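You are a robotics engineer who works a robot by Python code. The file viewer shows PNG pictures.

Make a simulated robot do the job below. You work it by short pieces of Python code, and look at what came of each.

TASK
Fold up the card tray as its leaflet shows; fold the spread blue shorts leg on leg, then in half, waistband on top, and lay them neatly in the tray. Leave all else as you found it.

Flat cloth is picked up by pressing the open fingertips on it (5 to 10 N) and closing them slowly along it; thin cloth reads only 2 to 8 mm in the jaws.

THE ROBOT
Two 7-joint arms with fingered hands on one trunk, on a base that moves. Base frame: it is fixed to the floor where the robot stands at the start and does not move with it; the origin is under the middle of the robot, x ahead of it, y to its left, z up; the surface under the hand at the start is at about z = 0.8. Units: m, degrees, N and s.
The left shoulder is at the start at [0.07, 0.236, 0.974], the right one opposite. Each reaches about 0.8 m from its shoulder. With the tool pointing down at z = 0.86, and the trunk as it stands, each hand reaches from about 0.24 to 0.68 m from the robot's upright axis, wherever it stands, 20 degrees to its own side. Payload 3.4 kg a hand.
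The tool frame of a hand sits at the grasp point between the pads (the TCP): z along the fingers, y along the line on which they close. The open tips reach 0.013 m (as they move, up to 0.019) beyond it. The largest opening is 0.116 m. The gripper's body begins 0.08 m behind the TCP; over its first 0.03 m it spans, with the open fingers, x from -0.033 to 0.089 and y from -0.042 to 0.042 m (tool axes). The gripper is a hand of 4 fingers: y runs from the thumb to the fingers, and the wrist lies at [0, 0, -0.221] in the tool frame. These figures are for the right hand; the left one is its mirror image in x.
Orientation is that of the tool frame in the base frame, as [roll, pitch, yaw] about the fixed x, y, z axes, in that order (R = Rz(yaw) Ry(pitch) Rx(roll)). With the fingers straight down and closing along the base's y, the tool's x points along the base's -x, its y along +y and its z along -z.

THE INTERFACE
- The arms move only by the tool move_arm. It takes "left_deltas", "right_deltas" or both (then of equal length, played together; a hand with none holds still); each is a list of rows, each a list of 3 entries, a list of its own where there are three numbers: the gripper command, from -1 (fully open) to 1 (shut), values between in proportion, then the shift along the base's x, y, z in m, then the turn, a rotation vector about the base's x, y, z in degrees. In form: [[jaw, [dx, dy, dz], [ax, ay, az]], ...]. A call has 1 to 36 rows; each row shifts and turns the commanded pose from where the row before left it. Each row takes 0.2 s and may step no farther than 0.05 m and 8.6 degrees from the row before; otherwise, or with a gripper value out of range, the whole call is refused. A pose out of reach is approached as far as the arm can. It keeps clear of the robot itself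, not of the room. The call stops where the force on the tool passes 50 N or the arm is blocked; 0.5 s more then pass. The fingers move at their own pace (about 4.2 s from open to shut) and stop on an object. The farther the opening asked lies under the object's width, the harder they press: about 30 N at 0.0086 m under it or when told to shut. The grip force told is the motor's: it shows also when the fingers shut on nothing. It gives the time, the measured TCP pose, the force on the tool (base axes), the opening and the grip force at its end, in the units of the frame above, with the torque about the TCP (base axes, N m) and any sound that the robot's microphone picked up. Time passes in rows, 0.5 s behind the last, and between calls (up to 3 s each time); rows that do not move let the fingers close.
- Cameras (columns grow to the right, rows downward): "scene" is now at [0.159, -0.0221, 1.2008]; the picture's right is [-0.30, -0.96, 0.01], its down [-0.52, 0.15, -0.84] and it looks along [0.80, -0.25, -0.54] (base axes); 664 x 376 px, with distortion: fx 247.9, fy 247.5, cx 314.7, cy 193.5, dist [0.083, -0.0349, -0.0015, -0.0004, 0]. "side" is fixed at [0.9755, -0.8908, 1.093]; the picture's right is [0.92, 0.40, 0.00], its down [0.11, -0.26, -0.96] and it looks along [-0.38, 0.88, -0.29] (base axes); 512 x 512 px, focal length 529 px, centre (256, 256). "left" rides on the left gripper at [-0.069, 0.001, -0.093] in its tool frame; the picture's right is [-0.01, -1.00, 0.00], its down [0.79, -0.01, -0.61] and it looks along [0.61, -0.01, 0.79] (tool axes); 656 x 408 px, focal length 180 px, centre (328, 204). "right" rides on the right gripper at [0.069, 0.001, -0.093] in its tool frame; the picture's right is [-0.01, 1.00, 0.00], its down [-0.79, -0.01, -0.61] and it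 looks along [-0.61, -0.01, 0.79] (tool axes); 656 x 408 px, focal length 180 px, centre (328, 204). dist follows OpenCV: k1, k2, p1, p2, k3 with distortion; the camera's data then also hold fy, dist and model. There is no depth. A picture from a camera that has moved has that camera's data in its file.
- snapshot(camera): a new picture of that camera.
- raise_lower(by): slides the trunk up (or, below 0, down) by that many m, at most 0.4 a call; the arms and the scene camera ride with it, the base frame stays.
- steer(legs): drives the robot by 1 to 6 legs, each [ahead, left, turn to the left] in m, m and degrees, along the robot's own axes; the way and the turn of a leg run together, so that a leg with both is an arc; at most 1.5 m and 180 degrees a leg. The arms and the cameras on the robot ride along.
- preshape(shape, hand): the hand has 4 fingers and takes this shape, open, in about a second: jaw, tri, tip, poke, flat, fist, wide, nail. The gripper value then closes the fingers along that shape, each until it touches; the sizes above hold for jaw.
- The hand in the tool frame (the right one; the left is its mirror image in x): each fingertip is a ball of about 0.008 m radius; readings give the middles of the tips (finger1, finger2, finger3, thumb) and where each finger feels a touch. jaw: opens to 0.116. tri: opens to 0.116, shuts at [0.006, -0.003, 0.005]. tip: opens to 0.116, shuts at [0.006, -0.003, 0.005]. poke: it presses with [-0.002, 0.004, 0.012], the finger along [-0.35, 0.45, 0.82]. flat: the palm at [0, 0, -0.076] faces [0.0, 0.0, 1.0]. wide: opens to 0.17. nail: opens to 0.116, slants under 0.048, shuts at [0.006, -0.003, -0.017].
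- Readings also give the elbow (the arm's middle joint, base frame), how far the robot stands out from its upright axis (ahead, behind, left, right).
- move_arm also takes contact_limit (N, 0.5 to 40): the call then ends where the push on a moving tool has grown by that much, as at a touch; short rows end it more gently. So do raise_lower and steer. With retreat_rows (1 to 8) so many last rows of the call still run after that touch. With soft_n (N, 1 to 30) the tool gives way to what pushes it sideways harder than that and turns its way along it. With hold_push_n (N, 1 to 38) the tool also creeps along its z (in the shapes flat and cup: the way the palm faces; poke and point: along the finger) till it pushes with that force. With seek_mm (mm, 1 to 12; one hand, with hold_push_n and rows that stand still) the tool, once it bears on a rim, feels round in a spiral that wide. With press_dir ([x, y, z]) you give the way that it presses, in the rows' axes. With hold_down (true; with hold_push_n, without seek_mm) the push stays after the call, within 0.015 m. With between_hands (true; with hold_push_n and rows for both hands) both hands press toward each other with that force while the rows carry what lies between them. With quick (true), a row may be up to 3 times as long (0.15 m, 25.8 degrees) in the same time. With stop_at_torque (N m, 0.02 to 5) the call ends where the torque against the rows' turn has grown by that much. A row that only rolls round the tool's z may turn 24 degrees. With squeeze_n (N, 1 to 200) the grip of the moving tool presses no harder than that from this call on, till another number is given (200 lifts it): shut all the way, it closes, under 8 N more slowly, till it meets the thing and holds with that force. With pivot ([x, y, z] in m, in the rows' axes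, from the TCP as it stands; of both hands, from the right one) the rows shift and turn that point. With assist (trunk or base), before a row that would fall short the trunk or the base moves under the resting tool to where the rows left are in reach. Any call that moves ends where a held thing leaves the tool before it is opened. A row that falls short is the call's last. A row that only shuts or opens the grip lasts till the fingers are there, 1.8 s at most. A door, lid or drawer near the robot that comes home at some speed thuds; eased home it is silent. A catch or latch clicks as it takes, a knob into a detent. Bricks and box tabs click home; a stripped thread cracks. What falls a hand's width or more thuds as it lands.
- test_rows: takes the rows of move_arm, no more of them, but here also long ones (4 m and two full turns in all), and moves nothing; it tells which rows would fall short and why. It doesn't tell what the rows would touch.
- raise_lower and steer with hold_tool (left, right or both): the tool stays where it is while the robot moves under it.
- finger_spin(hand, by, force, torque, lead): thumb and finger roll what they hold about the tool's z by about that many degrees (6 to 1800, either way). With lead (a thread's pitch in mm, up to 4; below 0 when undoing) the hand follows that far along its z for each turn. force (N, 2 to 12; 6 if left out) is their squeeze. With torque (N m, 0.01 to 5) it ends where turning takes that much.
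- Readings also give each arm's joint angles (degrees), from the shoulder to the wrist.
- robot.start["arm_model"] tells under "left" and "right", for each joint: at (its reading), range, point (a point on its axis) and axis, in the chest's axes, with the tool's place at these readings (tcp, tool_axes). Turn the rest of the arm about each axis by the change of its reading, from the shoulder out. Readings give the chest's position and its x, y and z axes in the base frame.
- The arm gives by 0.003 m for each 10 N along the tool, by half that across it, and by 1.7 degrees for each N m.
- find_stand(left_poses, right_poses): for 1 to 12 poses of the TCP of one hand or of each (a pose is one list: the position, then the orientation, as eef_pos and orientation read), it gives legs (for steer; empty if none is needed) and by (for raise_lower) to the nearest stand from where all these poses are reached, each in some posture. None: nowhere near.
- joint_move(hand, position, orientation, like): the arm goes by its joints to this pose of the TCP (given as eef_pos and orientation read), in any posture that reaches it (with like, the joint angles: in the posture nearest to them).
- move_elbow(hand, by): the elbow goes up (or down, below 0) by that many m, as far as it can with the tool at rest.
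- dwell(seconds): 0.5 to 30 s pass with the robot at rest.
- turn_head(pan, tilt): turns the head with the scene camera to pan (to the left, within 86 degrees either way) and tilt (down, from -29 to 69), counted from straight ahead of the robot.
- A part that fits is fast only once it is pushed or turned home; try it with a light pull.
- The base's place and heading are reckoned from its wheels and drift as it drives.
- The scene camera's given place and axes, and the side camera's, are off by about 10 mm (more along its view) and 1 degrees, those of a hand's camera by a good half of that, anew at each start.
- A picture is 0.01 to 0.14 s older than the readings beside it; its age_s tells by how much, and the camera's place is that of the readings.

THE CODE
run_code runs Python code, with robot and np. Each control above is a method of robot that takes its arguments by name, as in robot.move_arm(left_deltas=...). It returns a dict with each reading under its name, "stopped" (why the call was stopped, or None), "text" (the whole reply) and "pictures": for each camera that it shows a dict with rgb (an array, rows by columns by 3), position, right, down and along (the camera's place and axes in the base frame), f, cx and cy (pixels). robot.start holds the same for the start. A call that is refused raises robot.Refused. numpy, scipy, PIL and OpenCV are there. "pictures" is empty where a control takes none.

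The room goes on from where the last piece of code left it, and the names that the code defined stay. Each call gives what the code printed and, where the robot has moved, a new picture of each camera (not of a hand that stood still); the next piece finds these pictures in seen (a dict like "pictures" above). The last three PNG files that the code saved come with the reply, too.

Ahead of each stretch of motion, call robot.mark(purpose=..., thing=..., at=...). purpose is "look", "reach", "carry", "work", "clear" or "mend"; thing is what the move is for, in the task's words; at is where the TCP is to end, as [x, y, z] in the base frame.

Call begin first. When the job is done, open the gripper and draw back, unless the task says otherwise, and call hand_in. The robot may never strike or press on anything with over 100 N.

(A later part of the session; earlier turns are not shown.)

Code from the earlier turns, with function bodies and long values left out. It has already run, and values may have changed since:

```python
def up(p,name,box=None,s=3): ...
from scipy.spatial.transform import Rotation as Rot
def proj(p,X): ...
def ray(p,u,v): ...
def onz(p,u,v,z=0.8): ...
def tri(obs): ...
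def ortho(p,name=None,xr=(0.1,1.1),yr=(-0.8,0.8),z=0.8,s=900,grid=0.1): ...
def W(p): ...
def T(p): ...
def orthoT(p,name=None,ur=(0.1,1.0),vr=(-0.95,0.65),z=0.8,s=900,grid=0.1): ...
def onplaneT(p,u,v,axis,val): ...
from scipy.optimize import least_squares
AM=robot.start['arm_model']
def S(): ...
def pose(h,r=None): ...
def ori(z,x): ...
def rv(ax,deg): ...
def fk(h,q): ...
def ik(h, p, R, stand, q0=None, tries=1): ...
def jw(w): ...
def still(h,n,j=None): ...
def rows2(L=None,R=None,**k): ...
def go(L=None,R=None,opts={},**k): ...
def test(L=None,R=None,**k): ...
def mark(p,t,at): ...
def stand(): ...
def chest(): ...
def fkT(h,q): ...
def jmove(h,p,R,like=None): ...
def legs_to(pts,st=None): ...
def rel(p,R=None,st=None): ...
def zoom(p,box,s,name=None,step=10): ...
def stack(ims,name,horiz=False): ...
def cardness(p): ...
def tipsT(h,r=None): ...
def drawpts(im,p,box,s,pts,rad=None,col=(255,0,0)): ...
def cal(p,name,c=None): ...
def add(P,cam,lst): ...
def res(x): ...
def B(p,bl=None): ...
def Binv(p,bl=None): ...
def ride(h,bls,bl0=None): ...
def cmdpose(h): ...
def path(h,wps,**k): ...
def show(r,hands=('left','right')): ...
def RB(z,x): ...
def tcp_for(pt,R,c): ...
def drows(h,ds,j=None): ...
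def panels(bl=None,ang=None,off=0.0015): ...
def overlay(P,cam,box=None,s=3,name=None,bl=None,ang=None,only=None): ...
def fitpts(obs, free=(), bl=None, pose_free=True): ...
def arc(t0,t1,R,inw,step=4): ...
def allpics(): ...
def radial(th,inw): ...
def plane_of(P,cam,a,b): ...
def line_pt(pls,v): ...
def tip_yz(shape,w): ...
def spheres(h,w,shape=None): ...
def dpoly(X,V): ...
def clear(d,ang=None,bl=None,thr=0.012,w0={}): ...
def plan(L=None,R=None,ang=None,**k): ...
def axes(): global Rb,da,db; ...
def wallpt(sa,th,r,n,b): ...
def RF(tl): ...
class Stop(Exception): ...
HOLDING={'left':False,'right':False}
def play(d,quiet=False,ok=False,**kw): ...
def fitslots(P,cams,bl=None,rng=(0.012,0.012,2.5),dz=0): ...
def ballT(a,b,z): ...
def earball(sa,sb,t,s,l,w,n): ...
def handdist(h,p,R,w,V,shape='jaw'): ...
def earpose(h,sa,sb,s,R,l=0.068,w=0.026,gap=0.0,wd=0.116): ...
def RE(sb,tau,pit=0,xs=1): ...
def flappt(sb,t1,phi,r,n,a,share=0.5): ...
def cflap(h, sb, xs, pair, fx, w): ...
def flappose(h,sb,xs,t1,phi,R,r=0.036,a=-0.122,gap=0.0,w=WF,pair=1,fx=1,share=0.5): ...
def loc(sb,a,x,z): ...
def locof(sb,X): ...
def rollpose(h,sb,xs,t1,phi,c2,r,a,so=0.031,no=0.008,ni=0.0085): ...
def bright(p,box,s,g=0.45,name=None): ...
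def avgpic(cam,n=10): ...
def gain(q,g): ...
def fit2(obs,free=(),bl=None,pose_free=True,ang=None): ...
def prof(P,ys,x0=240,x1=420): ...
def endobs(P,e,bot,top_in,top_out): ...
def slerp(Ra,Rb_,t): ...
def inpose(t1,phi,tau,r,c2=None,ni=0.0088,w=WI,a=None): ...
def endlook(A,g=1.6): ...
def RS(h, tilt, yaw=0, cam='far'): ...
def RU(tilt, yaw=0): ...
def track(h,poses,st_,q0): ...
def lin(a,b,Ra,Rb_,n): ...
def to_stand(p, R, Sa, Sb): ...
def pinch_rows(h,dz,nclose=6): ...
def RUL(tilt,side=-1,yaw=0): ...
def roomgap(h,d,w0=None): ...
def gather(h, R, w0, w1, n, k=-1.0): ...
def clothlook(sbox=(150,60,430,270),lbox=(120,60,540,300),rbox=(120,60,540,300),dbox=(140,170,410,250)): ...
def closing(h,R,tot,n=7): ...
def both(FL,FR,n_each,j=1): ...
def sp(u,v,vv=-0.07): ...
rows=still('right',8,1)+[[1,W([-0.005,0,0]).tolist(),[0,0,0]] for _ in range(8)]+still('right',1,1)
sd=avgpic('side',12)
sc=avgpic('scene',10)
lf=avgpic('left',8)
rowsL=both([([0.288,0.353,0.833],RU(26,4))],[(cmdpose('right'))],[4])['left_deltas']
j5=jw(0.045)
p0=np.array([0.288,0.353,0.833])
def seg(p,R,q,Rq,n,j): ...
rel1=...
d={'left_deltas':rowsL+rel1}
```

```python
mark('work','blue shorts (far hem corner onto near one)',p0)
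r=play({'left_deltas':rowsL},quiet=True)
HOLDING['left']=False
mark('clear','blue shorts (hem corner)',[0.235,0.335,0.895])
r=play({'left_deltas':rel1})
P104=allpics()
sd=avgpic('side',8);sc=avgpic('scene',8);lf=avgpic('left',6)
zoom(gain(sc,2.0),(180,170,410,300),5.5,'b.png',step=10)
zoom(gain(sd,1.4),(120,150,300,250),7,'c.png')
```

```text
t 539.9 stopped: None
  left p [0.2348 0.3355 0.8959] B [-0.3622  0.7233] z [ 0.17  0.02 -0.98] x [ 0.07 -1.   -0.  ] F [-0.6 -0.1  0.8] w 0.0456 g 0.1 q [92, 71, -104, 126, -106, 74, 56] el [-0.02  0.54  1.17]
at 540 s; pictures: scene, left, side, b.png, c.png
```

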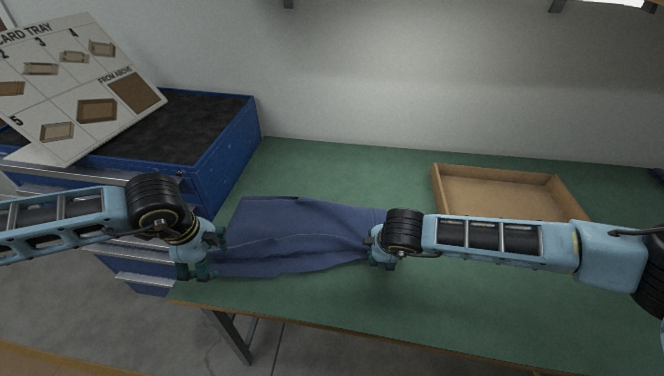

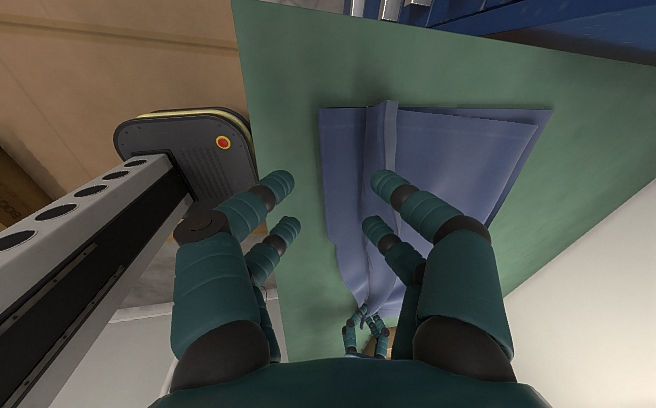

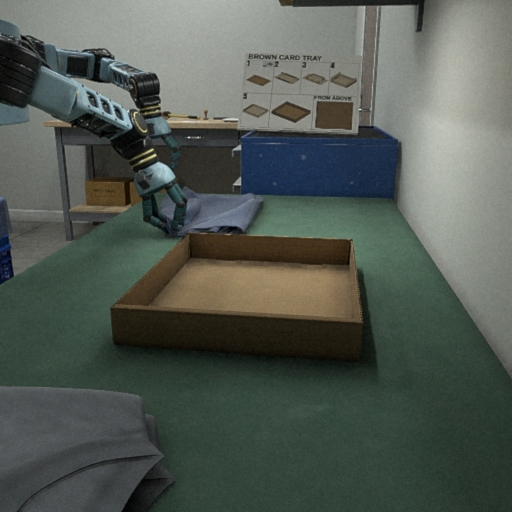

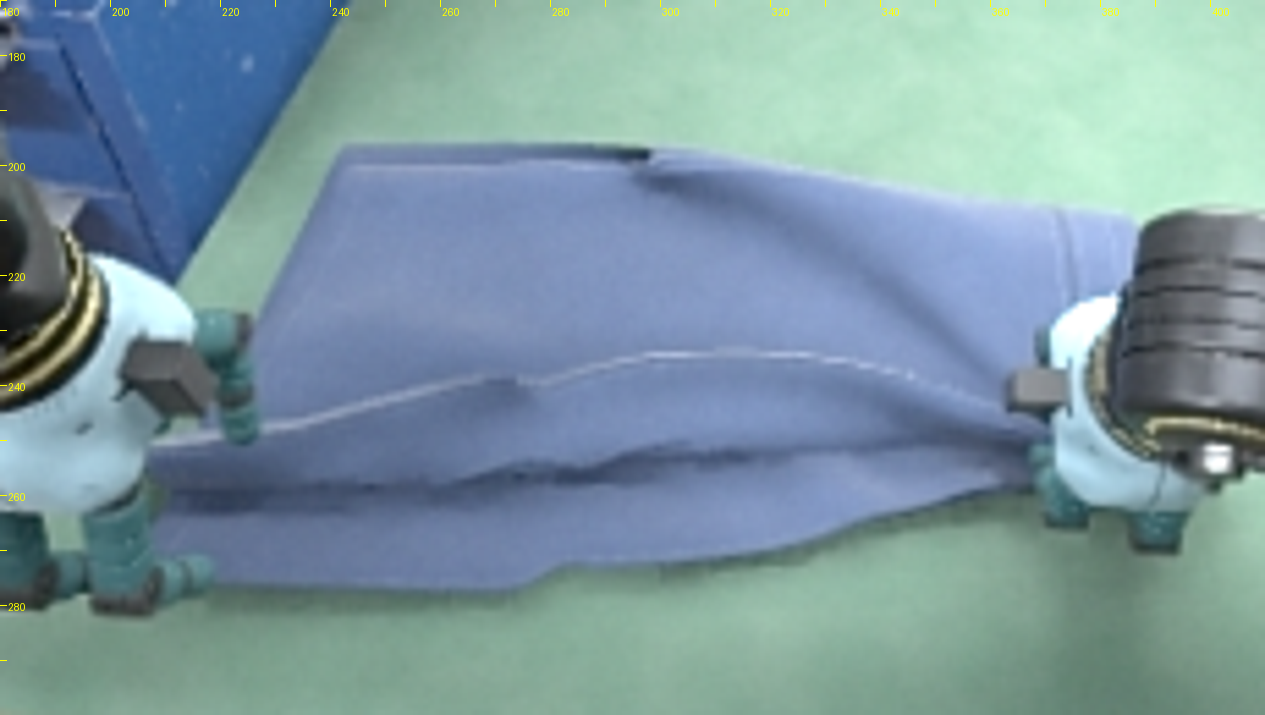

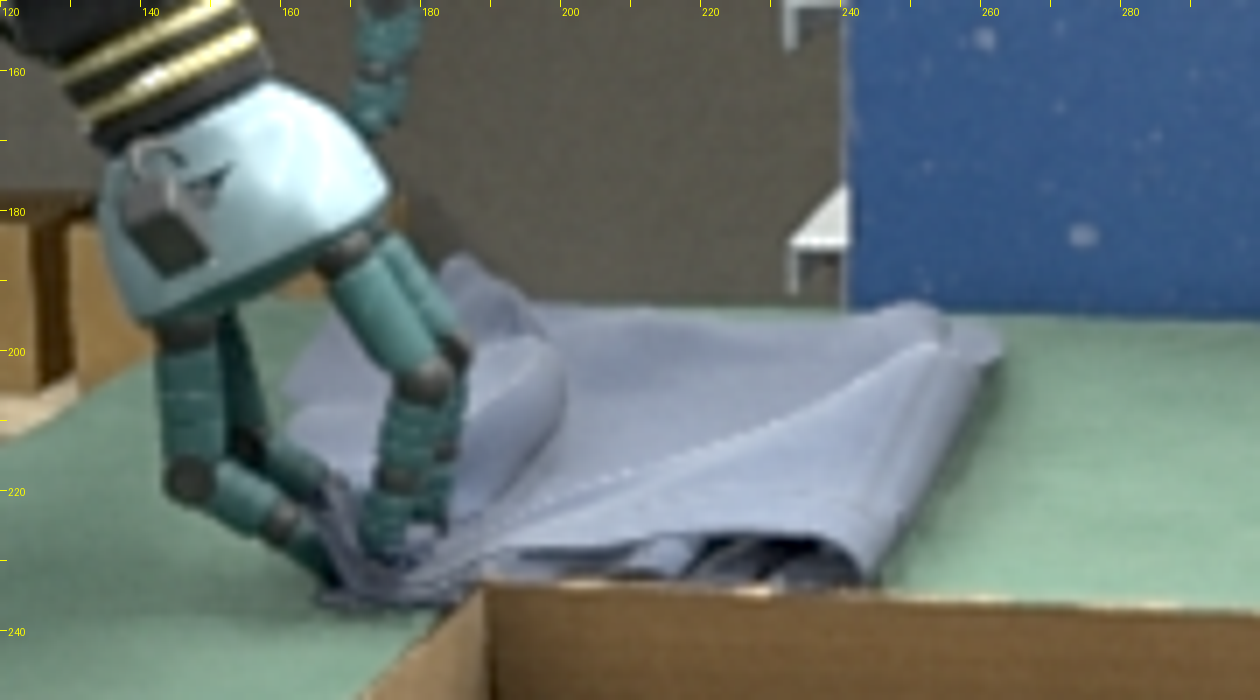

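```python
print(tip_yz('jaw',0.09),tip_yz('jaw',0.07),tip_yz('jaw',0.048),tip_yz('jaw',0.0))
RC=RU(0,90)
print(np.round(RC,2))
j9=jw(0.09)
d=rows2(L=[([0.33,0.28,0.905],slerp(cmdpose('left')[1],RC,0.5),j9),([0.425,0.222,0.875],RC,j9),([0.425,0.222,0.828],RC,j9)],vmax=0.03,wmax=7,blend=1)
sw=[[j9,W([-0.015,0,0]).tolist(),[0,0,0]] for _ in range(10)]+[[j9,W([-0.014,0,0.005]).tolist(),[0,0,0]] for _ in range(3)]+[[j9,W([-0.004,-0.004,0.015]).tolist(),[0,0,0]] for _ in range(2)]
dd={'left_deltas':d['left_deltas']+sw}
print(len(dd['left_deltas']),robot.test_rows(**dd)['text'].split('\n')[0],roomgap('left',dd));clear(dd,thr=0.03)
```

```text
(0.052899999999999996, 0.0045) (0.0427, 0.0045) (0.03148, 0.0045) (0.007, 0.0045)
[[ 1. -0.  0.]
 [-0. -1.  0.]
 [ 0.  0. -1.]]
31 every row is in reach [0.409 0.101 0.015]
  near ('left', 'table') min 15.5 mm at row 16 of 31, end 60.5
at 540 s; pictures: scene, side
```

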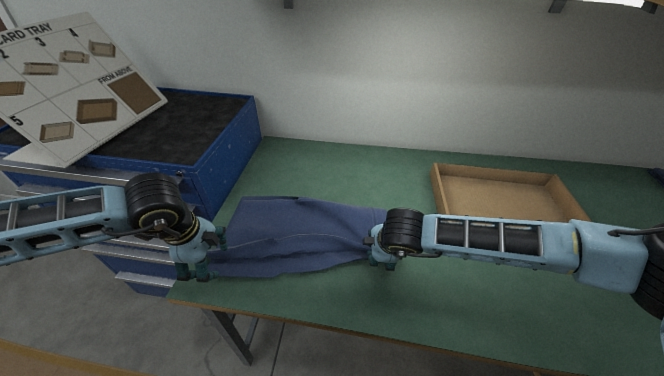

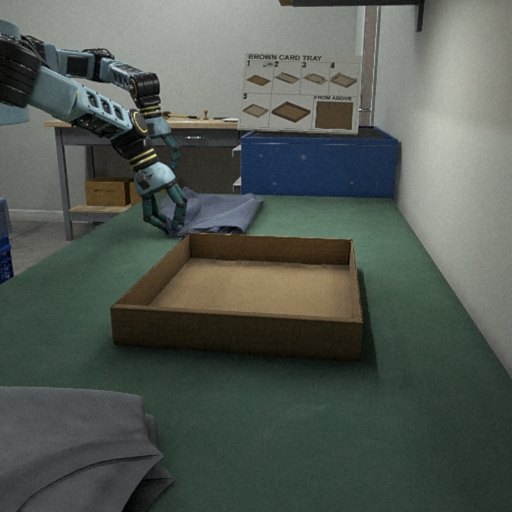

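```python
d=rows2(L=[([0.33,0.28,0.905],slerp(cmdpose('left')[1],RC,0.5),j9),([0.425,0.222,0.875],RC,j9),([0.425,0.222,0.8225],RC,j9)],vmax=0.03,wmax=7,blend=1)
mark('reach','blue shorts (curled side seam)',[0.425,0.222,0.8225])
r=play(d,quiet=True)
print(pose('left')[0],T(S()['left_wrist_force']))
mark('work','blue shorts (smooth the side seam)',[0.225,0.214,0.868])
r=play({'left_deltas':sw})
P105=allpics()
sd=avgpic('side',8);sc=avgpic('scene',8);lf=avgpic('left',6)
zoom(gain(sc,2.0),(180,170,410,300),5.5,'b.png',step=10)
zoom(gain(sd,1.4),(120,150,300,250),7,'c.png')
```

```text
[0.4258 0.2223 0.8225] [ 0.162  -0.1541  0.4   ]
t 548.7 stopped: None
  left p [0.2256 0.2135 0.8668] B [-0.3686  0.6011] z [-0.  0. -1.] x [1.   0.01 0.  ] F [ 0.3 -0.4  0.2] w 0.0894 g 0.0 q [85, 45, -101, 117, -100, 79, 158] el [0.08 0.48 1.15]
at 549 s; pictures: scene, left, side, b.png, c.png
```

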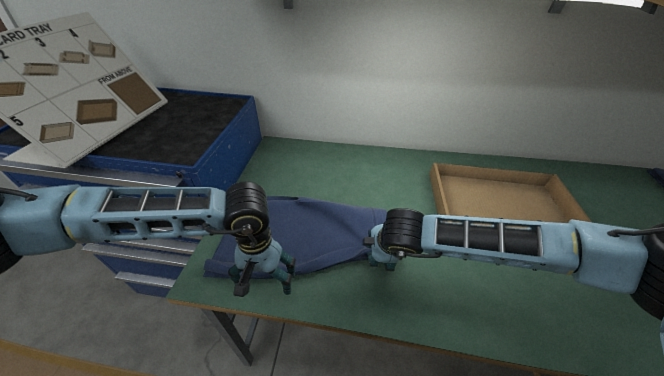

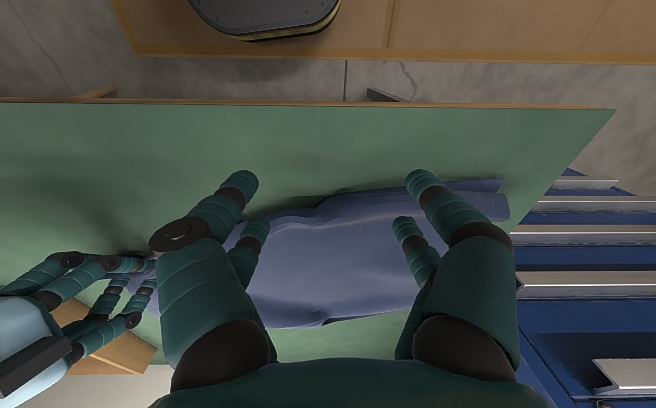

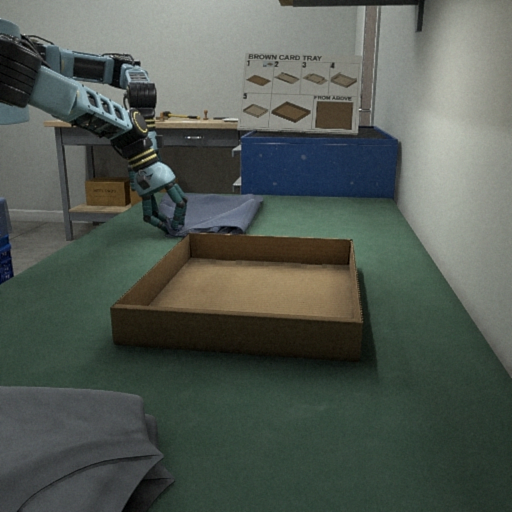

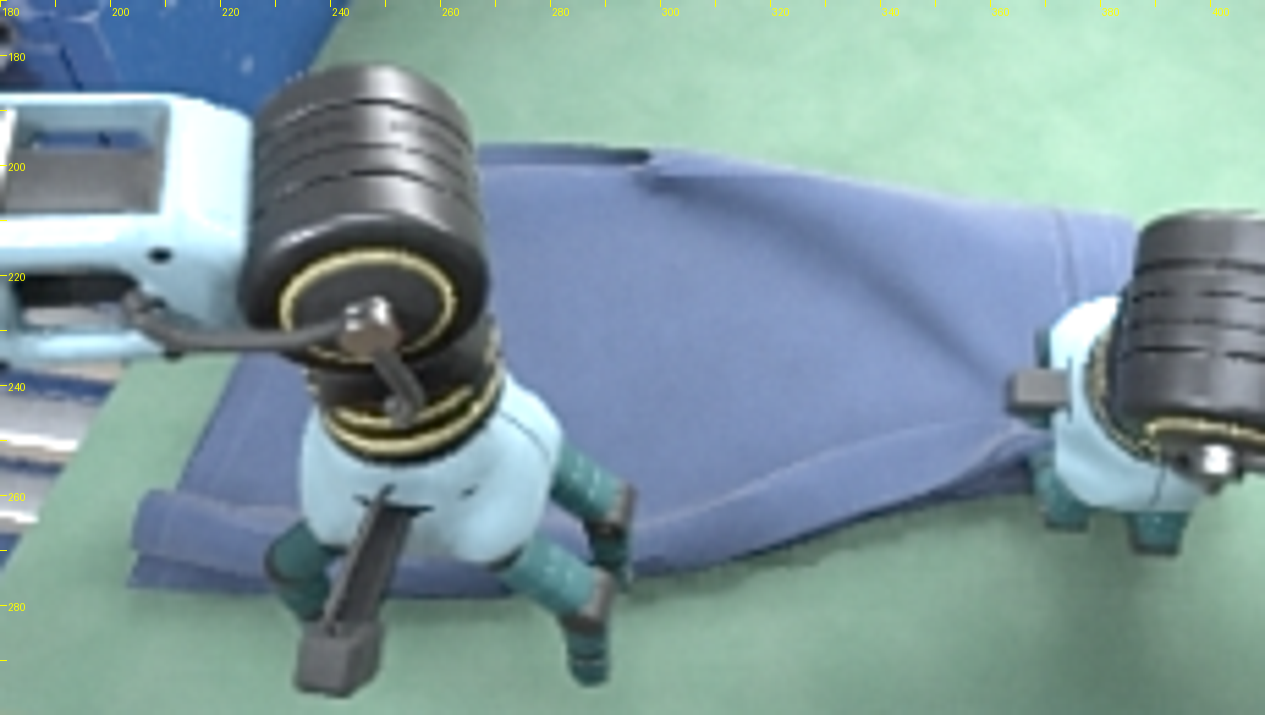

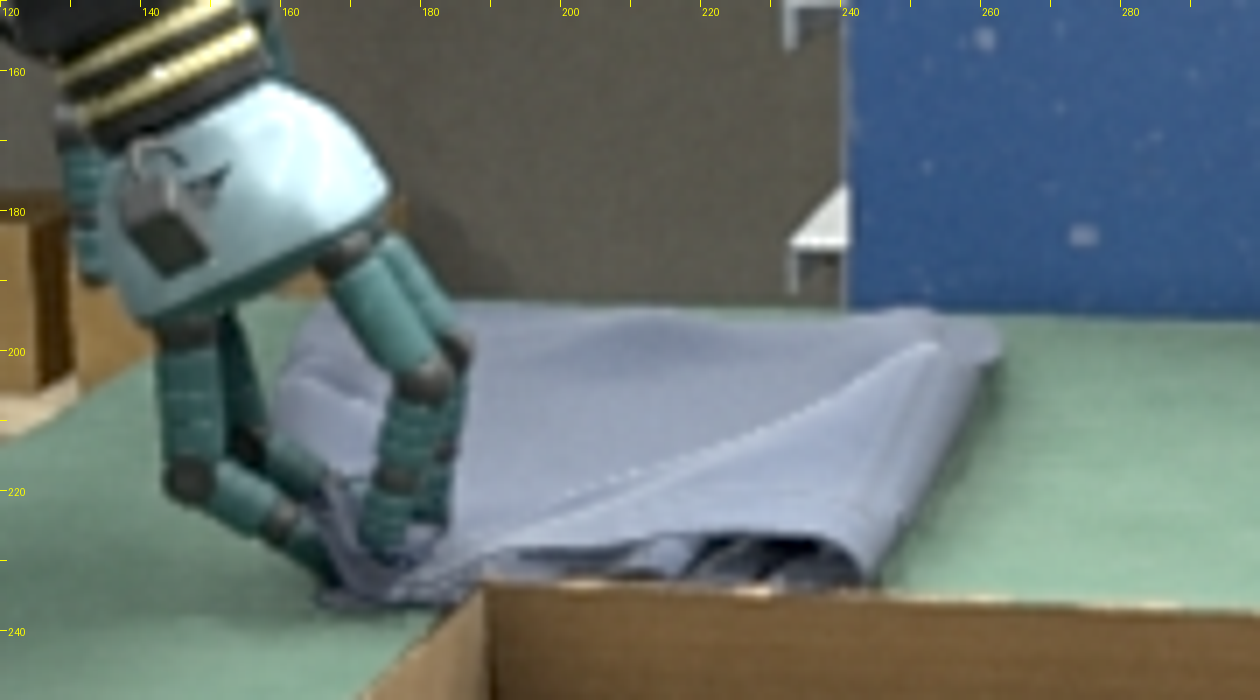

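```python
def RV(tilt,lean=0,yaw=0):
    # closing along v, tool x=+u; tilt>0: tool points toward +v (wrist on the -v side); lean>0: tool points toward +u
    return rv([0,0,1],yaw)@rv([1,0,0],tilt)@rv([0,1,0],-lean)@RU(0,90)
print(np.round(RV(20,10)[:,2],2))
def armpts(h,q,st_):
    Rc=rv([0,0,1],st_[2]);c=np.array([st_[0],st_[1],st_[3]])+Rc@[0.013,0.008,0];return fk(h,q)[2]@Rc.T+c
def segd(a,b,c,d):
    t=np.linspace(0,1,9)[:,None];return np.linalg.norm((a+(b-a)*t)[:,None]-(c+(d-c)*t)[None],axis=2).min()
def trackq(h,poses,st_,q0):
    Rc=rv([0,0,1],st_[2]);c=np.array([st_[0],st_[1],st_[3]])+Rc@[0.013,0.008,0];lo,hi=np.array(AM[h]['range']).T;q=np.array(q0,float);out=[];em=0
    for p,R in poses:
        pc=Rc.T@(np.array(p)-c);Rr=Rc.T@R;qp=q.copy()
        def f(q):
            a,b,_=fk(h,q);return np.r_[(a-pc)*1000,Rot.from_matrix(b@Rr.T).as_rotvec()*200,(q-qp)*0.01,0.02*np.maximum(0,15-np.minimum(q-lo,hi-q))]
        s=least_squares(f,np.clip(q,lo+.5,hi-.5),bounds=(lo,hi),max_nfev=30);q=s.x;em=max(em,np.linalg.norm(s.fun[:6]));out.append(q)
    out=np.array(out);return em,np.minimum(out-lo,hi-out).min(),out
def seq(u,ln,u2):
    return [([u,-0.045,0.88],RV(9,ln)),([u,-0.045,0.817],RV(9,ln)),([u,-0.015,0.82],RV(18,ln)),([u,0.05,0.93],RV(10,ln*2)),([u,0.16,0.985],RV(-5,ln*2)),([u,0.26,0.92],RV(-18,ln*2)),([u,0.32,0.84],RV(-25,ln*2)),([u,0.36,0.9],RV(-15,ln*2)),([u2,0.19,0.9],RV(10,0)),([u2,0.19,0.82],RV(10,0)),([u2,0.21,0.82],RV(18,0)),([u2,0.25,1.08],RV(0,0))]
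qL=S()['left_joint angles'];qR=np.array(S()['right_joint angles'])-[0,0,0,0,0,0,90]
import time;t0=time.time()
for st_ in [(-0.155,0.04,6,1.178),(-0.10,0.04,6,1.178),(-0.10,0.0,20,1.178),(-0.08,-0.05,25,1.178),(-0.05,-0.08,30,1.178),(-0.06,0.0,20,1.178),(-0.08,0.04,15,1.178),(-0.03,-0.12,40,1.178)]:
    a=trackq('left',seq(0.372,3,0.33),st_,qL);b=trackq('right',seq(0.49,-3,0.48),st_,qR)
    dm=min(min(segd(A[3],A[5],Bq[3],Bq[5]),9) for A,Bq in ((armpts('left',x,st_),armpts('right',y,st_)) for x,y in zip(a[2],b[2])))
    print(st_,'L err %.1f marg %.0f'%a[:2],'R err %.1f marg %.0f'%b[:2],'forearms %.3f'%dm,np.round(a[2][[1,6]]).astype(int).tolist(),np.round(b[2][[1,6]]).astype(int).tolist())
print(time.time()-t0)
```

```text
[ 0.17  0.34 -0.93]
(-0.155, 0.04, 6, 1.178) L err 30.9 marg 0 R err 179.6 marg 0 forearms 0.057 [[71, -23, -90, 35, -114, 80, 144], [54, 45, -60, 75, -91, 74, 105]] [[74, 1, -78, 11, -95, 77, -76], [76, -23, -90, 27, -112, 69, -32]]
(-0.1, 0.04, 6, 1.178) L err 8.8 marg 0 R err 157.3 marg 0 forearms 0.085 [[69, -23, -90, 42, -116, 86, 151], [47, 56, -58, 92, -91, 70, 111]] [[72, 25, -87, 58, -92, 76, -53], [76, -23, -90, 32, -111, 75, -28]]
(-0.1, 0.0, 20, 1.178) L err 38.0 marg 0 R err 133.1 marg 0 forearms 0.103 [[66, -23, -90, 53, -120, 82, 147], [55, 31, -57, 69, -97, 81, 98]] [[73, 46, -90, 77, -91, 71, -41], [77, -23, -90, 16, -108, 78, -29]]
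(-0.08, -0.05, 25, 1.178) L err 21.9 marg 0 R err 138.5 marg 0 forearms 0.114 [[65, -23, -90, 55, -122, 86, 144], [58, 27, -57, 60, -97, 84, 89]] [[73, 50, -92, 85, -92, 69, -31], [78, -23, -90, 14, -106, 77, -26]]
(-0.05, -0.08, 30, 1.178) L err 11.5 marg 0 R err 130.8 marg 0 forearms 0.124 [[63, -23, -90, 59, -124, 89, 143], [59, 24, -57, 56, -97, 86, 84]] [[75, 56, -95, 96, -94, 66, -21], [78, -23, -91, 12, -104, 79, -23]]
(-0.06, 0.0, 20, 1.178) L err 22.5 marg 0 R err 118.3 marg 0 forearms 0.114 [[64, -23, -90, 58, -122, 88, 151], [51, 40, -58, 82, -95, 79, 103]] [[77, 52, -97, 90, -91, 67, -33], [77, -23, -90, 20, -107, 81, -25]]
(-0.08, 0.04, 15, 1.178) L err 34.2 marg 0 R err 119.1 marg 0 forearms 0.107 [[66, -23, -90, 54, -120, 85, 153], [50, 43, -59, 87, -96, 75, 110]] [[73, 46, -90, 80, -91, 71, -42], [77, -23, -90, 22, -108, 81, -28]]
(-0.03, -0.12, 40, 1.178) L err 17.8 marg 0 R err 119.7 marg 0 forearms 0.110 [[60, -23, -90, 64, -127, 90, 137], [72, -2, -60, 12, -98, 86, 60]] [[76, 68, -99, 106, -97, 63, -11], [80, -17, -102, 11, -89, 80, -20]]
6.309301137924194
at 549 s; pictures: none, as the robot has not moved
```

```python
ride=0.22
def seq2(u,ln,u2):
    return [([u,-0.045,0.88],RV(9,ln)),([u,-0.045,0.817],RV(9,ln)),([u,-0.015,0.82],RV(18,ln)),([u,0.05,0.92],RV(0,ln*2)),([u,0.30-ride,0.88],RV(-15,ln*2)),([u,0.325-ride,0.84],RV(-22,ln*2)),([u,0.36-ride,0.9],RV(-10,ln*2)),([u2,0.19-ride,0.9],RV(10,0)),([u2,0.19-ride,0.82],RV(10,0)),([u2,0.21-ride,0.82],RV(18,0)),([u2,0.25-ride,1.08],RV(0,0))]
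res=[]
for su in(-0.10,-0.06,-0.02):
  for sv in(-0.12,-0.06,0.0):
    for hd in(0,12,24):
        st_=(su,sv,hd,1.178)
        a=trackq('left',seq2(0.372,3,0.33),st_,[80,30,-100,100,-100,79,150]);b=trackq('right',seq2(0.49,-3,0.48),st_,[80,40,-100,100,-100,70,-20])
        dm=min(segd(A[3],A[5],Bq[3],Bq[5]) for A,Bq in ((armpts('left',x,st_),armpts('right',y,st_)) for x,y in zip(a[2],b[2])))
        if max(a[0],b[0])<3: print(st_,'L %.1f %.0f'%a[:2],'R %.1f %.0f'%b[:2],'fore %.3f'%dm,np.round(a[2][[1,5]]).astype(int).tolist(),np.round(b[2][[1,5]]).astype(int).tolist())
```

```text
at 549 s; pictures: none, as the robot has not moved
```

```python
def errs(h,poses,st_,qs):
    Rc=rv([0,0,1],st_[2]);c=np.array([st_[0],st_[1],st_[3]])+Rc@[0.013,0.008,0]
    return [round(np.linalg.norm(Rc@fk(h,q)[0]+c-p)*1000) for (p,R),q in zip(poses,qs)]
for st_ in [(-0.06,-0.06,12,1.178),(-0.02,-0.06,24,1.178),(-0.02,0.0,0,1.178)]:
    for h,sq,q0 in(('left',seq2(0.372,3,0.33),[80,30,-100,100,-100,79,150]),('right',seq2(0.49,-3,0.48),[80,40,-100,100,-100,70,-20])):
        a=trackq(h,sq,st_,q0);print(st_,h,errs(h,sq,st_,a[2]));print(np.round(a[2]).astype(int).tolist())
```

```text
(-0.06, -0.06, 12, 1.178) left [0, 0, 0, 0, 0, 0, 0, 0, 0, 0, 0]
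[[83, -5, -97, 78, -100, 89, 161], [77, -6, -102, 72, -105, 84, 160], [78, -8, -104, 71, -106, 90, 160], [84, 22, -91, 101, -101, 86, 157], [76, 37, -89, 105, -99, 70, 146], [69, 43, -88, 102, -96, 61, 136], [79, 44, -88, 107, -97, 75, 142], [83, 1, -93, 89, -99, 96, 167], [73, -1, -98, 84, -108, 90, 165], [72, -3, -99, 81, -111, 97, 165], [96, 18, -75, 99, -81, 105, 162]]
(-0.06, -0.06, 12, 1.178) right [0, 0, 0, 0, 17, 36, 29, 0, 0, 0, 0]
[[82, 29, -93, 77, -88, 76, -31], [76, 27, -95, 72, -91, 70, -34], [73, 27, -92, 72, -88, 64, -37], [87, -1, -93, 43, -85, 90, -34], [81, -23, -90, 13, -101, 93, -41], [76, -23, -90, 18, -108, 90, -35], [83, -23, -90, 18, -96, 88, -36], [78, 30, -85, 83, -95, 80, -25], [71, 27, -88, 77, -100, 72, -28], [69, 29, -85, 78, -98, 65, -31], [100, 7, -83, 58, -85, 103, -26]]
(-0.02, -0.06, 24, 1.178) left [0, 0, 0, 0, 0, 0, 0, 0, 0, 0, 0]
[[81, -17, -96, 74, -103, 91, 158], [73, -19, -101, 69, -109, 86, 157], [73, -20, -102, 67, -112, 93, 156], [78, 9, -86, 98, -106, 91, 154], [69, 23, -83, 102, -104, 77, 143], [63, 29, -82, 99, -102, 68, 133], [73, 30, -82, 104, -102, 81, 139], [77, -12, -90, 86, -106, 101, 163], [68, -12, -97, 80, -114, 94, 161], [67, -14, -98, 78, -116, 100, 161], [93, 4, -71, 96, -84, 108, 160]]
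(-0.02, -0.06, 24, 1.178) right [0, 0, 0, 0, 0, 2, 6, 89, 79, 80, 0]
[[83, 54, -96, 104, -91, 73, -18], [77, 52, -99, 99, -95, 66, -19], [75, 52, -97, 99, -93, 58, -21], [89, 29, -95, 82, -84, 86, -13], [86, 7, -101, 55, -86, 95, -17], [77, -19, -103, 12, -92, 98, -34], [83, -23, -91, 3, -94, 98, -39], [81, -2, -84, 2, -88, 104, -63], [72, -2, -83, 2, -88, 93, -65], [71, 0, -79, 2, -84, 91, -70], [99, 32, -80, 89, -82, 105, -7]]
(-0.02, 0.0, 0, 1.178) left [0, 0, 0, 0, 0, 0, 0, 10, 0, 1, 0]
[[62, 1, -77, 90, -122, 109, 172], [54, 1, -79, 85, -131, 104, 168], [56, 0, -81, 84, -131, 110, 168], [56, 25, -65, 117, -120, 109, 169], [43, 42, -58, 124, -119, 89, 159], [34, 51, -56, 123, -117, 73, 150], [44, 51, -54, 128, -114, 92, 155], [58, 4, -73, 98, -120, 115, 172], [49, 4, -77, 94, -131, 110, 172], [51, 2, -80, 91, -131, 115, 172], [127, 25, -102, 113, -57, 82, 172]]
(-0.02, 0.0, 0, 1.178) right [0, 0, 0, 0, 11, 31, 24, 0, 0, 0, 0]
[[82, 23, -93, 80, -88, 77, -35], [76, 21, -96, 75, -92, 71, -37], [73, 22, -93, 75, -89, 66, -40], [87, -4, -93, 53, -86, 90, -33], [79, -23, -90, 29, -103, 96, -37], [74, -23, -90, 33, -111, 94, -32], [82, -23, -90, 34, -97, 91, -32], [77, 24, -84, 86, -97, 82, -29], [70, 22, -88, 81, -102, 74, -32], [67, 24, -85, 81, -99, 68, -35], [100, 3, -81, 65, -84, 103, -27]]
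at 549 s; pictures: none, as the robot has not moved
```

```python
ride=0.265
def seq2(u,ln,u2):
    return [([u,-0.045,0.88],RV(9,ln)),([u,-0.045,0.817],RV(9,ln)),([u,-0.015,0.82],RV(18,ln)),([u,0.02,0.91],RV(0,ln*2)),([u,0.31-ride,0.87],RV(-15,ln*2)),([u,0.325-ride,0.84],RV(-22,ln*2)),([u,0.36-ride,0.9],RV(-10,ln*2)),([u2,0.19-ride,0.9],RV(10,0)),([u2,0.19-ride,0.82],RV(10,0)),([u2,0.21-ride,0.82],RV(18,0)),([u2,0.25-ride,1.08],RV(0,0))]
res=[]
for su in(-0.09,-0.06,-0.03,0.0):
  for sv in(-0.10,-0.06,-0.02):
    for hd in(8,16,24):
        st_=(su,sv,hd,1.178)
        a=trackq('left',seq2(0.372,3,0.33),st_,[80,0,-100,80,-100,85,155]);b=trackq('right',seq2(0.49,-3,0.48),st_,[80,40,-100,90,-90,70,-25])
        dm=min(segd(A[3],A[5],Bq[3],Bq[5]) for A,Bq in ((armpts('left',x,st_),armpts('right',y,st_)) for x,y in zip(a[2],b[2])))
        if max(a[0],b[0])<5: print(st_,'L %.1f %.0f'%a[:2],'R %.1f %.0f'%b[:2],'fore %.3f'%dm,np.round(a[2][[1,5]]).astype(int).tolist(),np.round(b[2][[1,5]]).astype(int).tolist())
```

```text
(-0.03, -0.06, 24, 1.178) L 4.2 0 R 0.0 14 fore 0.131 [[72, -20, -100, 65, -110, 86, 154], [63, 21, -83, 95, -104, 69, 137]] [[79, 51, -101, 97, -93, 65, -21], [81, 1, -104, 43, -89, 97, -22]]
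(-0.03, -0.02, 16, 1.178) L 1.3 0 R 0.0 16 fore 0.123 [[73, -17, -100, 67, -109, 87, 161], [59, 27, -81, 103, -110, 69, 148]] [[79, 44, -100, 91, -92, 66, -27], [80, -6, -105, 38, -90, 96, -28]]
(0.0, -0.1, 24, 1.178) L 0.0 4 R 0.0 15 fore 0.136 [[76, -9, -103, 82, -108, 85, 161], [66, 32, -88, 104, -101, 65, 137]] [[79, 45, -101, 99, -96, 65, -12], [80, -8, -105, 35, -87, 97, -21]]
(0.0, -0.06, 16, 1.178) L 0.0 0 R 0.0 9 fore 0.132 [[71, -6, -99, 84, -112, 90, 167], [56, 37, -78, 112, -110, 69, 146]] [[79, 40, -101, 95, -94, 66, -19], [79, -14, -104, 32, -90, 98, -26]]
(0.0, -0.06, 24, 1.178) L 0.0 1 R 0.0 15 fore 0.135 [[72, -16, -101, 75, -110, 87, 161], [61, 26, -83, 103, -107, 69, 141]] [[79, 53, -102, 104, -96, 65, -15], [81, 5, -104, 55, -88, 96, -14]]
(0.0, -0.02, 16, 1.178) L 0.0 0 R 0.0 17 fore 0.130 [[70, -14, -98, 76, -113, 90, 166], [52, 29, -75, 110, -116, 74, 150]] [[79, 47, -101, 99, -95, 66, -22], [81, -1, -105, 53, -89, 96, -19]]
at 549 s; pictures: none, as the robot has not moved
```

```python
for ride in(0.2,0.25):
 def seq2(u,ln,u2):
    v1=0.275-ride
    return [([u,-0.045,0.88],RV(9,ln)),([u,-0.045,0.817],RV(9,ln)),([u,-0.015,0.82],RV(18,ln)),([u,v1,0.915],RV(0,ln*2)),([u,0.31-ride,0.87],RV(-15,ln*2)),([u,0.325-ride,0.84],RV(-22,ln*2)),([u,0.36-ride,0.9],RV(-10,ln*2)),([u2,0.19-ride,0.9],RV(10,0)),([u2,0.19-ride,0.82],RV(10,0)),([u2,0.21-ride,0.82],RV(18,0)),([u2,0.25-ride,1.08],RV(0,0))]
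 for st_ in [(0.03,-0.16,32,1.178),(0.06,-0.16,32,1.178),(0.03,-0.2,35,1.178),(0.06,-0.2,38,1.178),(0.09,-0.2,38,1.178),(0.06,-0.25,42,1.178),(0.10,-0.25,45,1.178),(0.10,-0.3,50,1.178),(0.03,-0.13,28,1.178)]:
        a=trackq('left',seq2(0.372,3,0.33),st_,[80,0,-100,80,-100,85,155]);b=trackq('right',seq2(0.49,-3,0.48),st_,[80,40,-100,90,-90,70,-25])
        dm=min(segd(A[3],A[5],Bq[3],Bq[5]) for A,Bq in ((armpts('left',x,st_),armpts('right',y,st_)) for x,y in zip(a[2],b[2])))
        print(ride,st_,'L %.1f %.0f'%a[:2],'R %.1f %.0f'%b[:2],'fore %.3f'%dm,np.round(a[2][[1,5]]).astype(int).tolist(),np.round(b[2][[1,5]]).astype(int).tolist())
```

```text
0.2 (0.03, -0.16, 32, 1.178) L 0.0 11 R 131.9 0 fore 0.086 [[78, -5, -106, 90, -108, 82, 157], [71, 39, -91, 97, -88, 65, 114]] [[79, 48, -102, 105, -100, 64, 1], [77, -22, -99, 11, -92, 95, -23]]
0.2 (0.06, -0.16, 32, 1.178) L 0.0 8 R 17.1 0 fore 0.141 [[75, -1, -104, 98, -112, 86, 161], [67, 44, -87, 105, -92, 66, 116]] [[78, 48, -102, 111, -103, 65, 7], [75, -23, -90, 14, -101, 98, -19]]
0.2 (0.03, -0.2, 35, 1.178) L 0.0 13 R 120.6 0 fore 0.096 [[79, -2, -106, 91, -108, 81, 152], [72, 36, -90, 90, -84, 67, 105]] [[79, 45, -101, 101, -99, 64, 3], [77, -21, -99, 11, -92, 92, -21]]
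0.2 (0.06, -0.2, 38, 1.178) L 0.0 13 R 141.8 0 fore 0.099 [[79, -2, -107, 96, -109, 82, 154], [72, 37, -91, 94, -84, 67, 105]] [[78, 49, -102, 110, -103, 64, 11], [77, -21, -96, 11, -93, 96, -18]]
0.2 (0.09, -0.2, 38, 1.178) L 0.0 11 R 16.3 0 fore 0.141 [[78, 2, -107, 104, -112, 84, 159], [71, 43, -90, 101, -86, 67, 107]] [[77, 48, -102, 114, -107, 65, 17], [75, -23, -92, 12, -97, 98, -15]]
0.2 (0.06, -0.25, 42, 1.178) L 0.0 13 R 125.7 0 fore 0.107 [[80, 1, -106, 95, -109, 80, 146], [72, 32, -89, 81, -81, 71, 94]] [[78, 46, -101, 105, -102, 64, 13], [78, -19, -98, 11, -90, 92, -16]]
0.2 (0.1, -0.25, 45, 1.178) L 0.0 13 R 147.8 0 fore 0.113 [[80, 3, -108, 103, -111, 80, 149], [73, 35, -91, 88, -81, 70, 95]] [[77, 49, -102, 113, -107, 65, 23], [77, -19, -96, 11, -91, 96, -12]]
0.2 (0.1, -0.3, 50, 1.178) L 0.0 13 R 131.9 0 fore 0.118 [[81, 4, -108, 99, -110, 78, 139], [73, 26, -89, 71, -78, 76, 82]] [[78, 47, -101, 108, -106, 65, 24], [78, -16, -95, 11, -90, 92, -11]]
0.2 (0.03, -0.13, 28, 1.178) L 0.0 7 R 20.3 0 fore 0.141 [[75, -5, -103, 91, -110, 86, 161], [67, 42, -86, 104, -93, 65, 121]] [[79, 47, -102, 105, -100, 65, -3], [75, -23, -91, 13, -102, 97, -24]]
0.25 (0.03, -0.16, 32, 1.178) L 0.0 8 R 0.0 10 fore 0.141 [[78, -5, -106, 90, -108, 82, 157], [71, 34, -91, 101, -92, 64, 123]] [[79, 48, -102, 105, -100, 64, 1], [78, -13, -102, 23, -88, 99, -19]]
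0.25 (0.06, -0.16, 32, 1.178) L 0.0 4 R 0.0 14 fore 0.141 [[75, -1, -104, 98, -112, 86, 161], [66, 39, -87, 109, -97, 66, 125]] [[78, 48, -102, 111, -103, 65, 7], [79, -7, -102, 40, -86, 98, -9]]
0.25 (0.03, -0.2, 35, 1.178) L 0.0 12 R 12.2 4 fore 0.141 [[79, -2, -106, 91, -108, 81, 152], [71, 33, -91, 95, -88, 65, 114]] [[79, 45, -101, 101, -99, 64, 3], [77, -19, -101, 11, -89, 97, -23]]
0.25 (0.06, -0.2, 38, 1.178) L 0.0 11 R 0.0 13 fore 0.141 [[79, -2, -107, 96, -109, 82, 154], [72, 34, -92, 99, -89, 65, 115]] [[78, 49, -102, 110, -103, 64, 11], [78, -9, -101, 31, -86, 99, -11]]
0.25 (0.09, -0.2, 38, 1.178) L 0.0 7 R 0.0 13 fore 0.141 [[78, 2, -107, 104, -112, 84, 159], [70, 40, -91, 106, -91, 65, 117]] [[77, 48, -102, 114, -107, 65, 17], [78, -5, -100, 42, -86, 98, -2]]
0.25 (0.06, -0.25, 42, 1.178) L 0.0 13 R 12.9 6 fore 0.141 [[80, 1, -106, 95, -109, 80, 146], [72, 31, -90, 89, -85, 69, 103]] [[78, 46, -101, 105, -102, 64, 13], [77, -17, -99, 11, -89, 97, -18]]
0.25 (0.1, -0.25, 45, 1.178) L 0.0 13 R 0.0 12 fore 0.141 [[80, 3, -108, 103, -111, 80, 149], [72, 34, -92, 95, -85, 68, 104]] [[77, 49, -102, 113, -107, 65, 23], [78, -8, -99, 31, -86, 99, -5]]
0.25 (0.1, -0.3, 50, 1.178) L 0.0 13 R 162.3 0 fore 0.111 [[81, 4, -108, 99, -110, 78, 139], [73, 26, -90, 81, -81, 72, 92]] [[78, 47, -101, 108, -106, 65, 24], [77, -15, -97, 11, -89, 98, -12]]
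0.25 (0.03, -0.13, 28, 1.178) L 0.0 4 R 0.0 13 fore 0.141 [[75, -5, -103, 91, -110, 86, 161], [66, 37, -87, 107, -98, 65, 130]] [[79, 47, -102, 105, -100, 65, -3], [79, -10, -103, 34, -88, 98, -16]]
at 549 s; pictures: none, as the robot has not moved
```

```python
SA=(0.06,-0.2,38);j7=jw(0.07)
st_=stand()
preL=to_stand([0.372,-0.075,0.925],RV(9,3),SA,st_);preR=to_stand([0.49,-0.075,0.925],RV(9,-3),SA,st_)
print(preL[0],preR[0])
pR,RR_=pose('right')
a1=np.array([0.352,-0.036,0.833]);a2=np.array([0.322,-0.036,0.842])
relR=seg(pR,RR_,pR+[0,0,0.006],RU(23,6),2,j7)+seg(pR+[0,0,0.006],RU(23,6),a1,RU(12,6),6,j7)+seg(a1,RU(12,6),a2,RU(8,8),3,j7)
d={'right_deltas':relR}
print(robot.test_rows(**d)['text'].split('\n')[0],roomgap('right',d))
HOLDING['right']=False
mark('clear','blue shorts (waist corner)',preR[0])
r=play(d,quiet=True)
d=rows2(L=[(preL[0]+[0.0,0.06,0],None,j7),(preL[0],preL[1],j7)],R=[([0.31,-0.045,0.90],RU(5,25),j7),(preR[0],preR[1],j7)],vmax=0.03,wmax=6,blend=1)
print(robot.test_rows(**d)['text'].split('\n')[0]);clear(d,thr=0.03)
P106=allpics()
zoom(gain(avgpic('right',4),1.5),(150,60,500,300),3.6,'b.png',step=20)
zoom(gain(avgpic('side',6),1.4),(120,150,300,250),7,'c.png')
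```

```text
[ 0.1758 -0.0179  0.925 ] [ 0.2758 -0.0804  0.925 ]
every row is in reach [0.479 0.43  0.01 ]
every row is in reach
  near ('right', 'table') min 26.9 mm at row 1 of 14, end 104.9
  near ('hands', '') min 24.1 mm at row 14 of 14, end 24.1
at 551 s; pictures: scene, right, side, b.png, c.png
```

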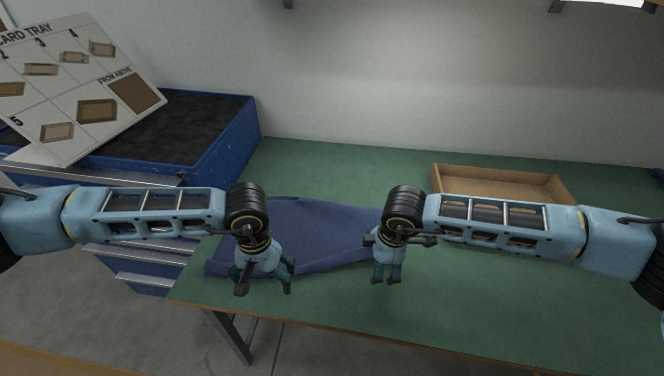

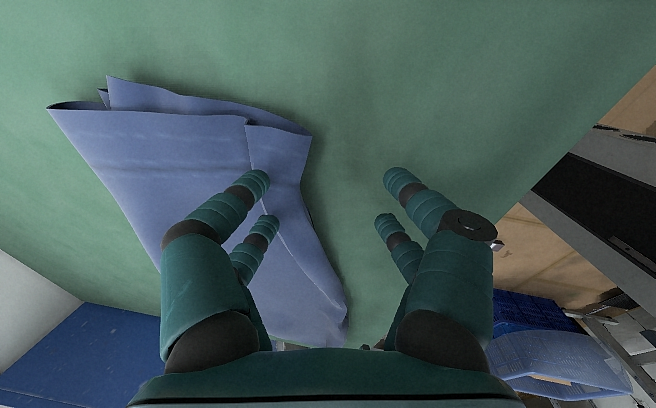

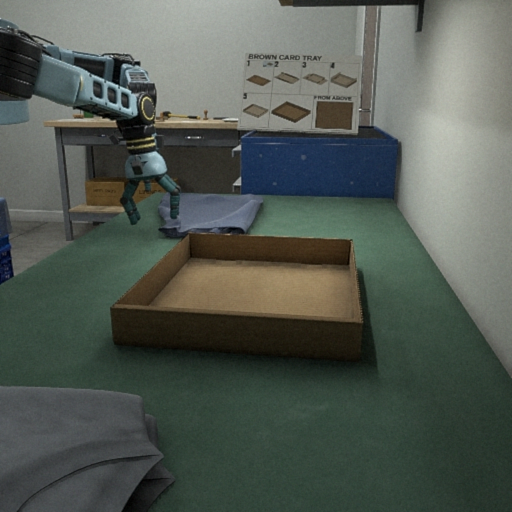

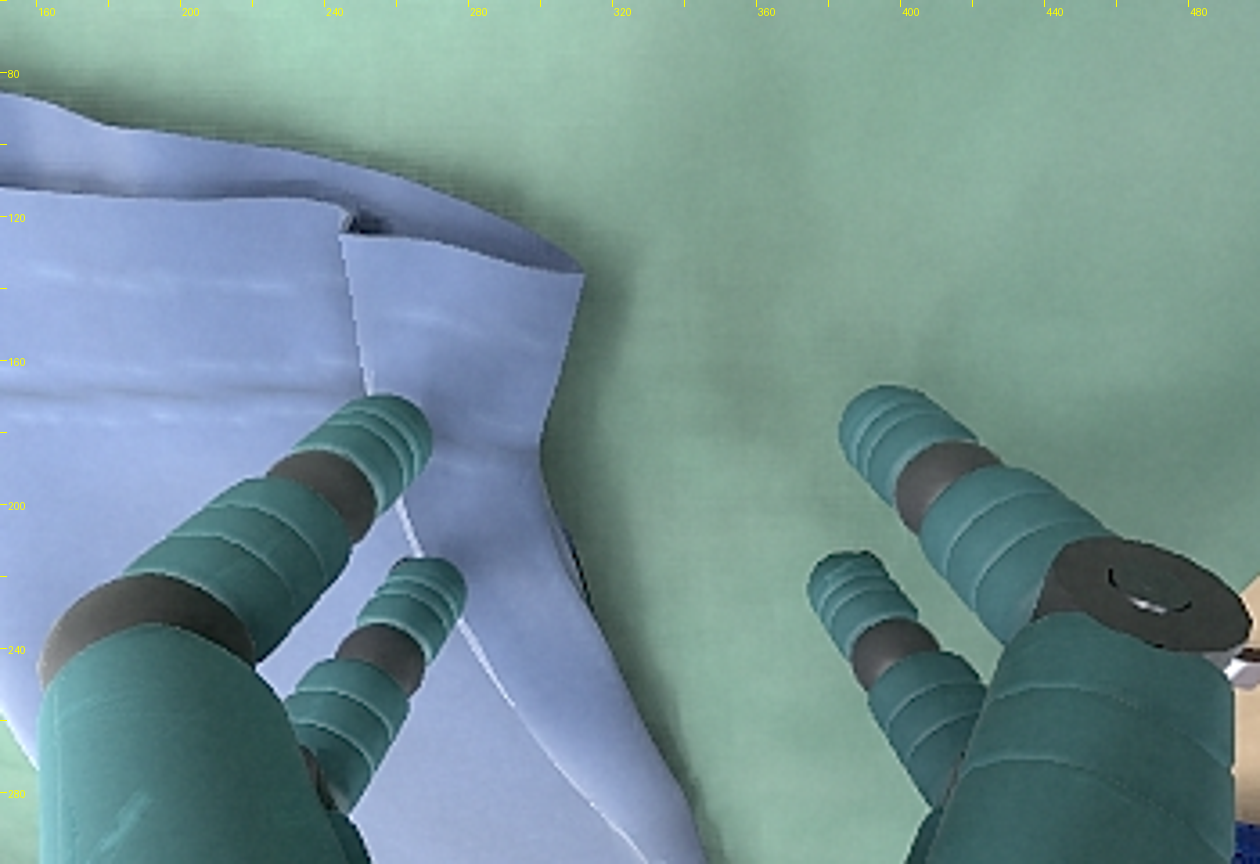

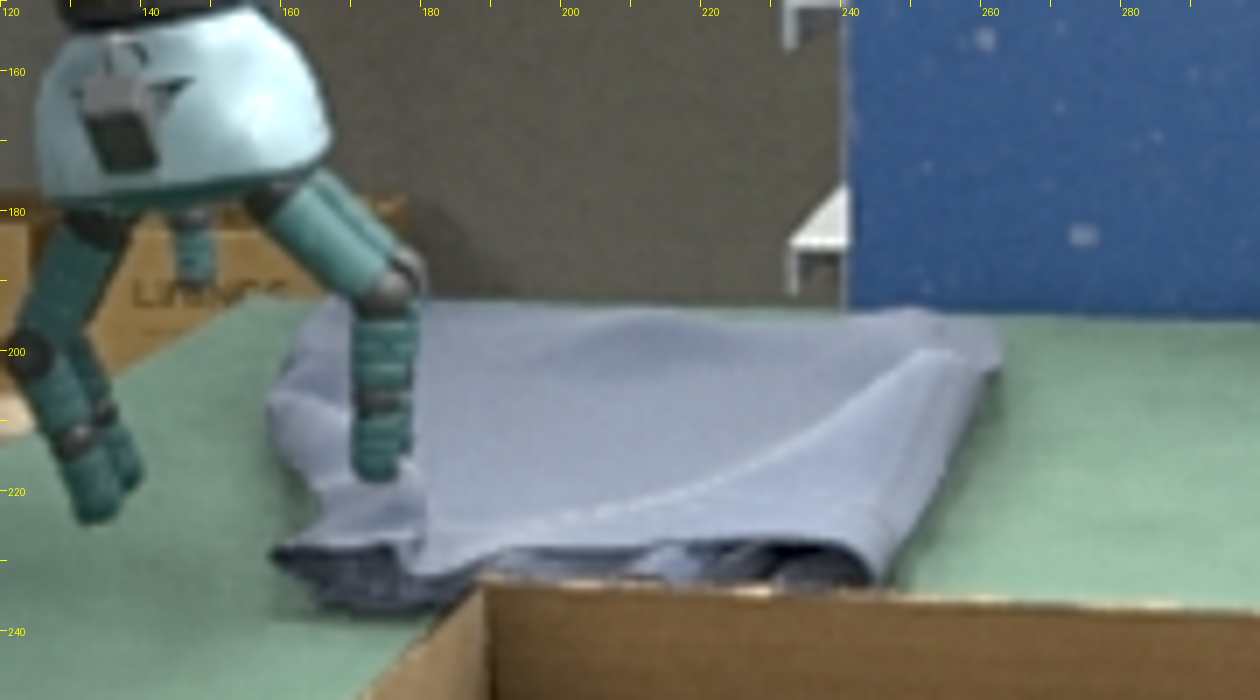

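```python
mark('reach','blue shorts (waistband)',[0.49,-0.075,0.925])
r=play(d)
P107=allpics()
sc=avgpic('scene',10)
orthoT(gain(sc,1.9),'a.png',(0.15,0.62),(-0.15,0.47),z=0.812,s=1900,grid=0.05)
```

```text
t 555.2 stopped: None
  left p [ 0.176  -0.0181  0.9252] B [-0.4131  0.3684] z [ 0.13  0.1  -0.99] x [ 0.84 -0.54  0.05] F [-0.4  0.3  0.2] w 0.0697 g 0.0 q [78, -4, -88, 101, -108, 101, 155] el [0.16 0.26 1.12]
  right p [ 0.2761 -0.081   0.9256] B [-0.3116  0.3079] z [ 0.04  0.16 -0.99] x [ 0.85 -0.52 -0.05] F [-0.2  0.2  0.2] w 0.0714 g 0.0 q [89, 58, -96, 121, -93, 76, 11] el [ 0.13 -0.39  1.17]
at 555 s; pictures: scene, right, left, side, a.png
```

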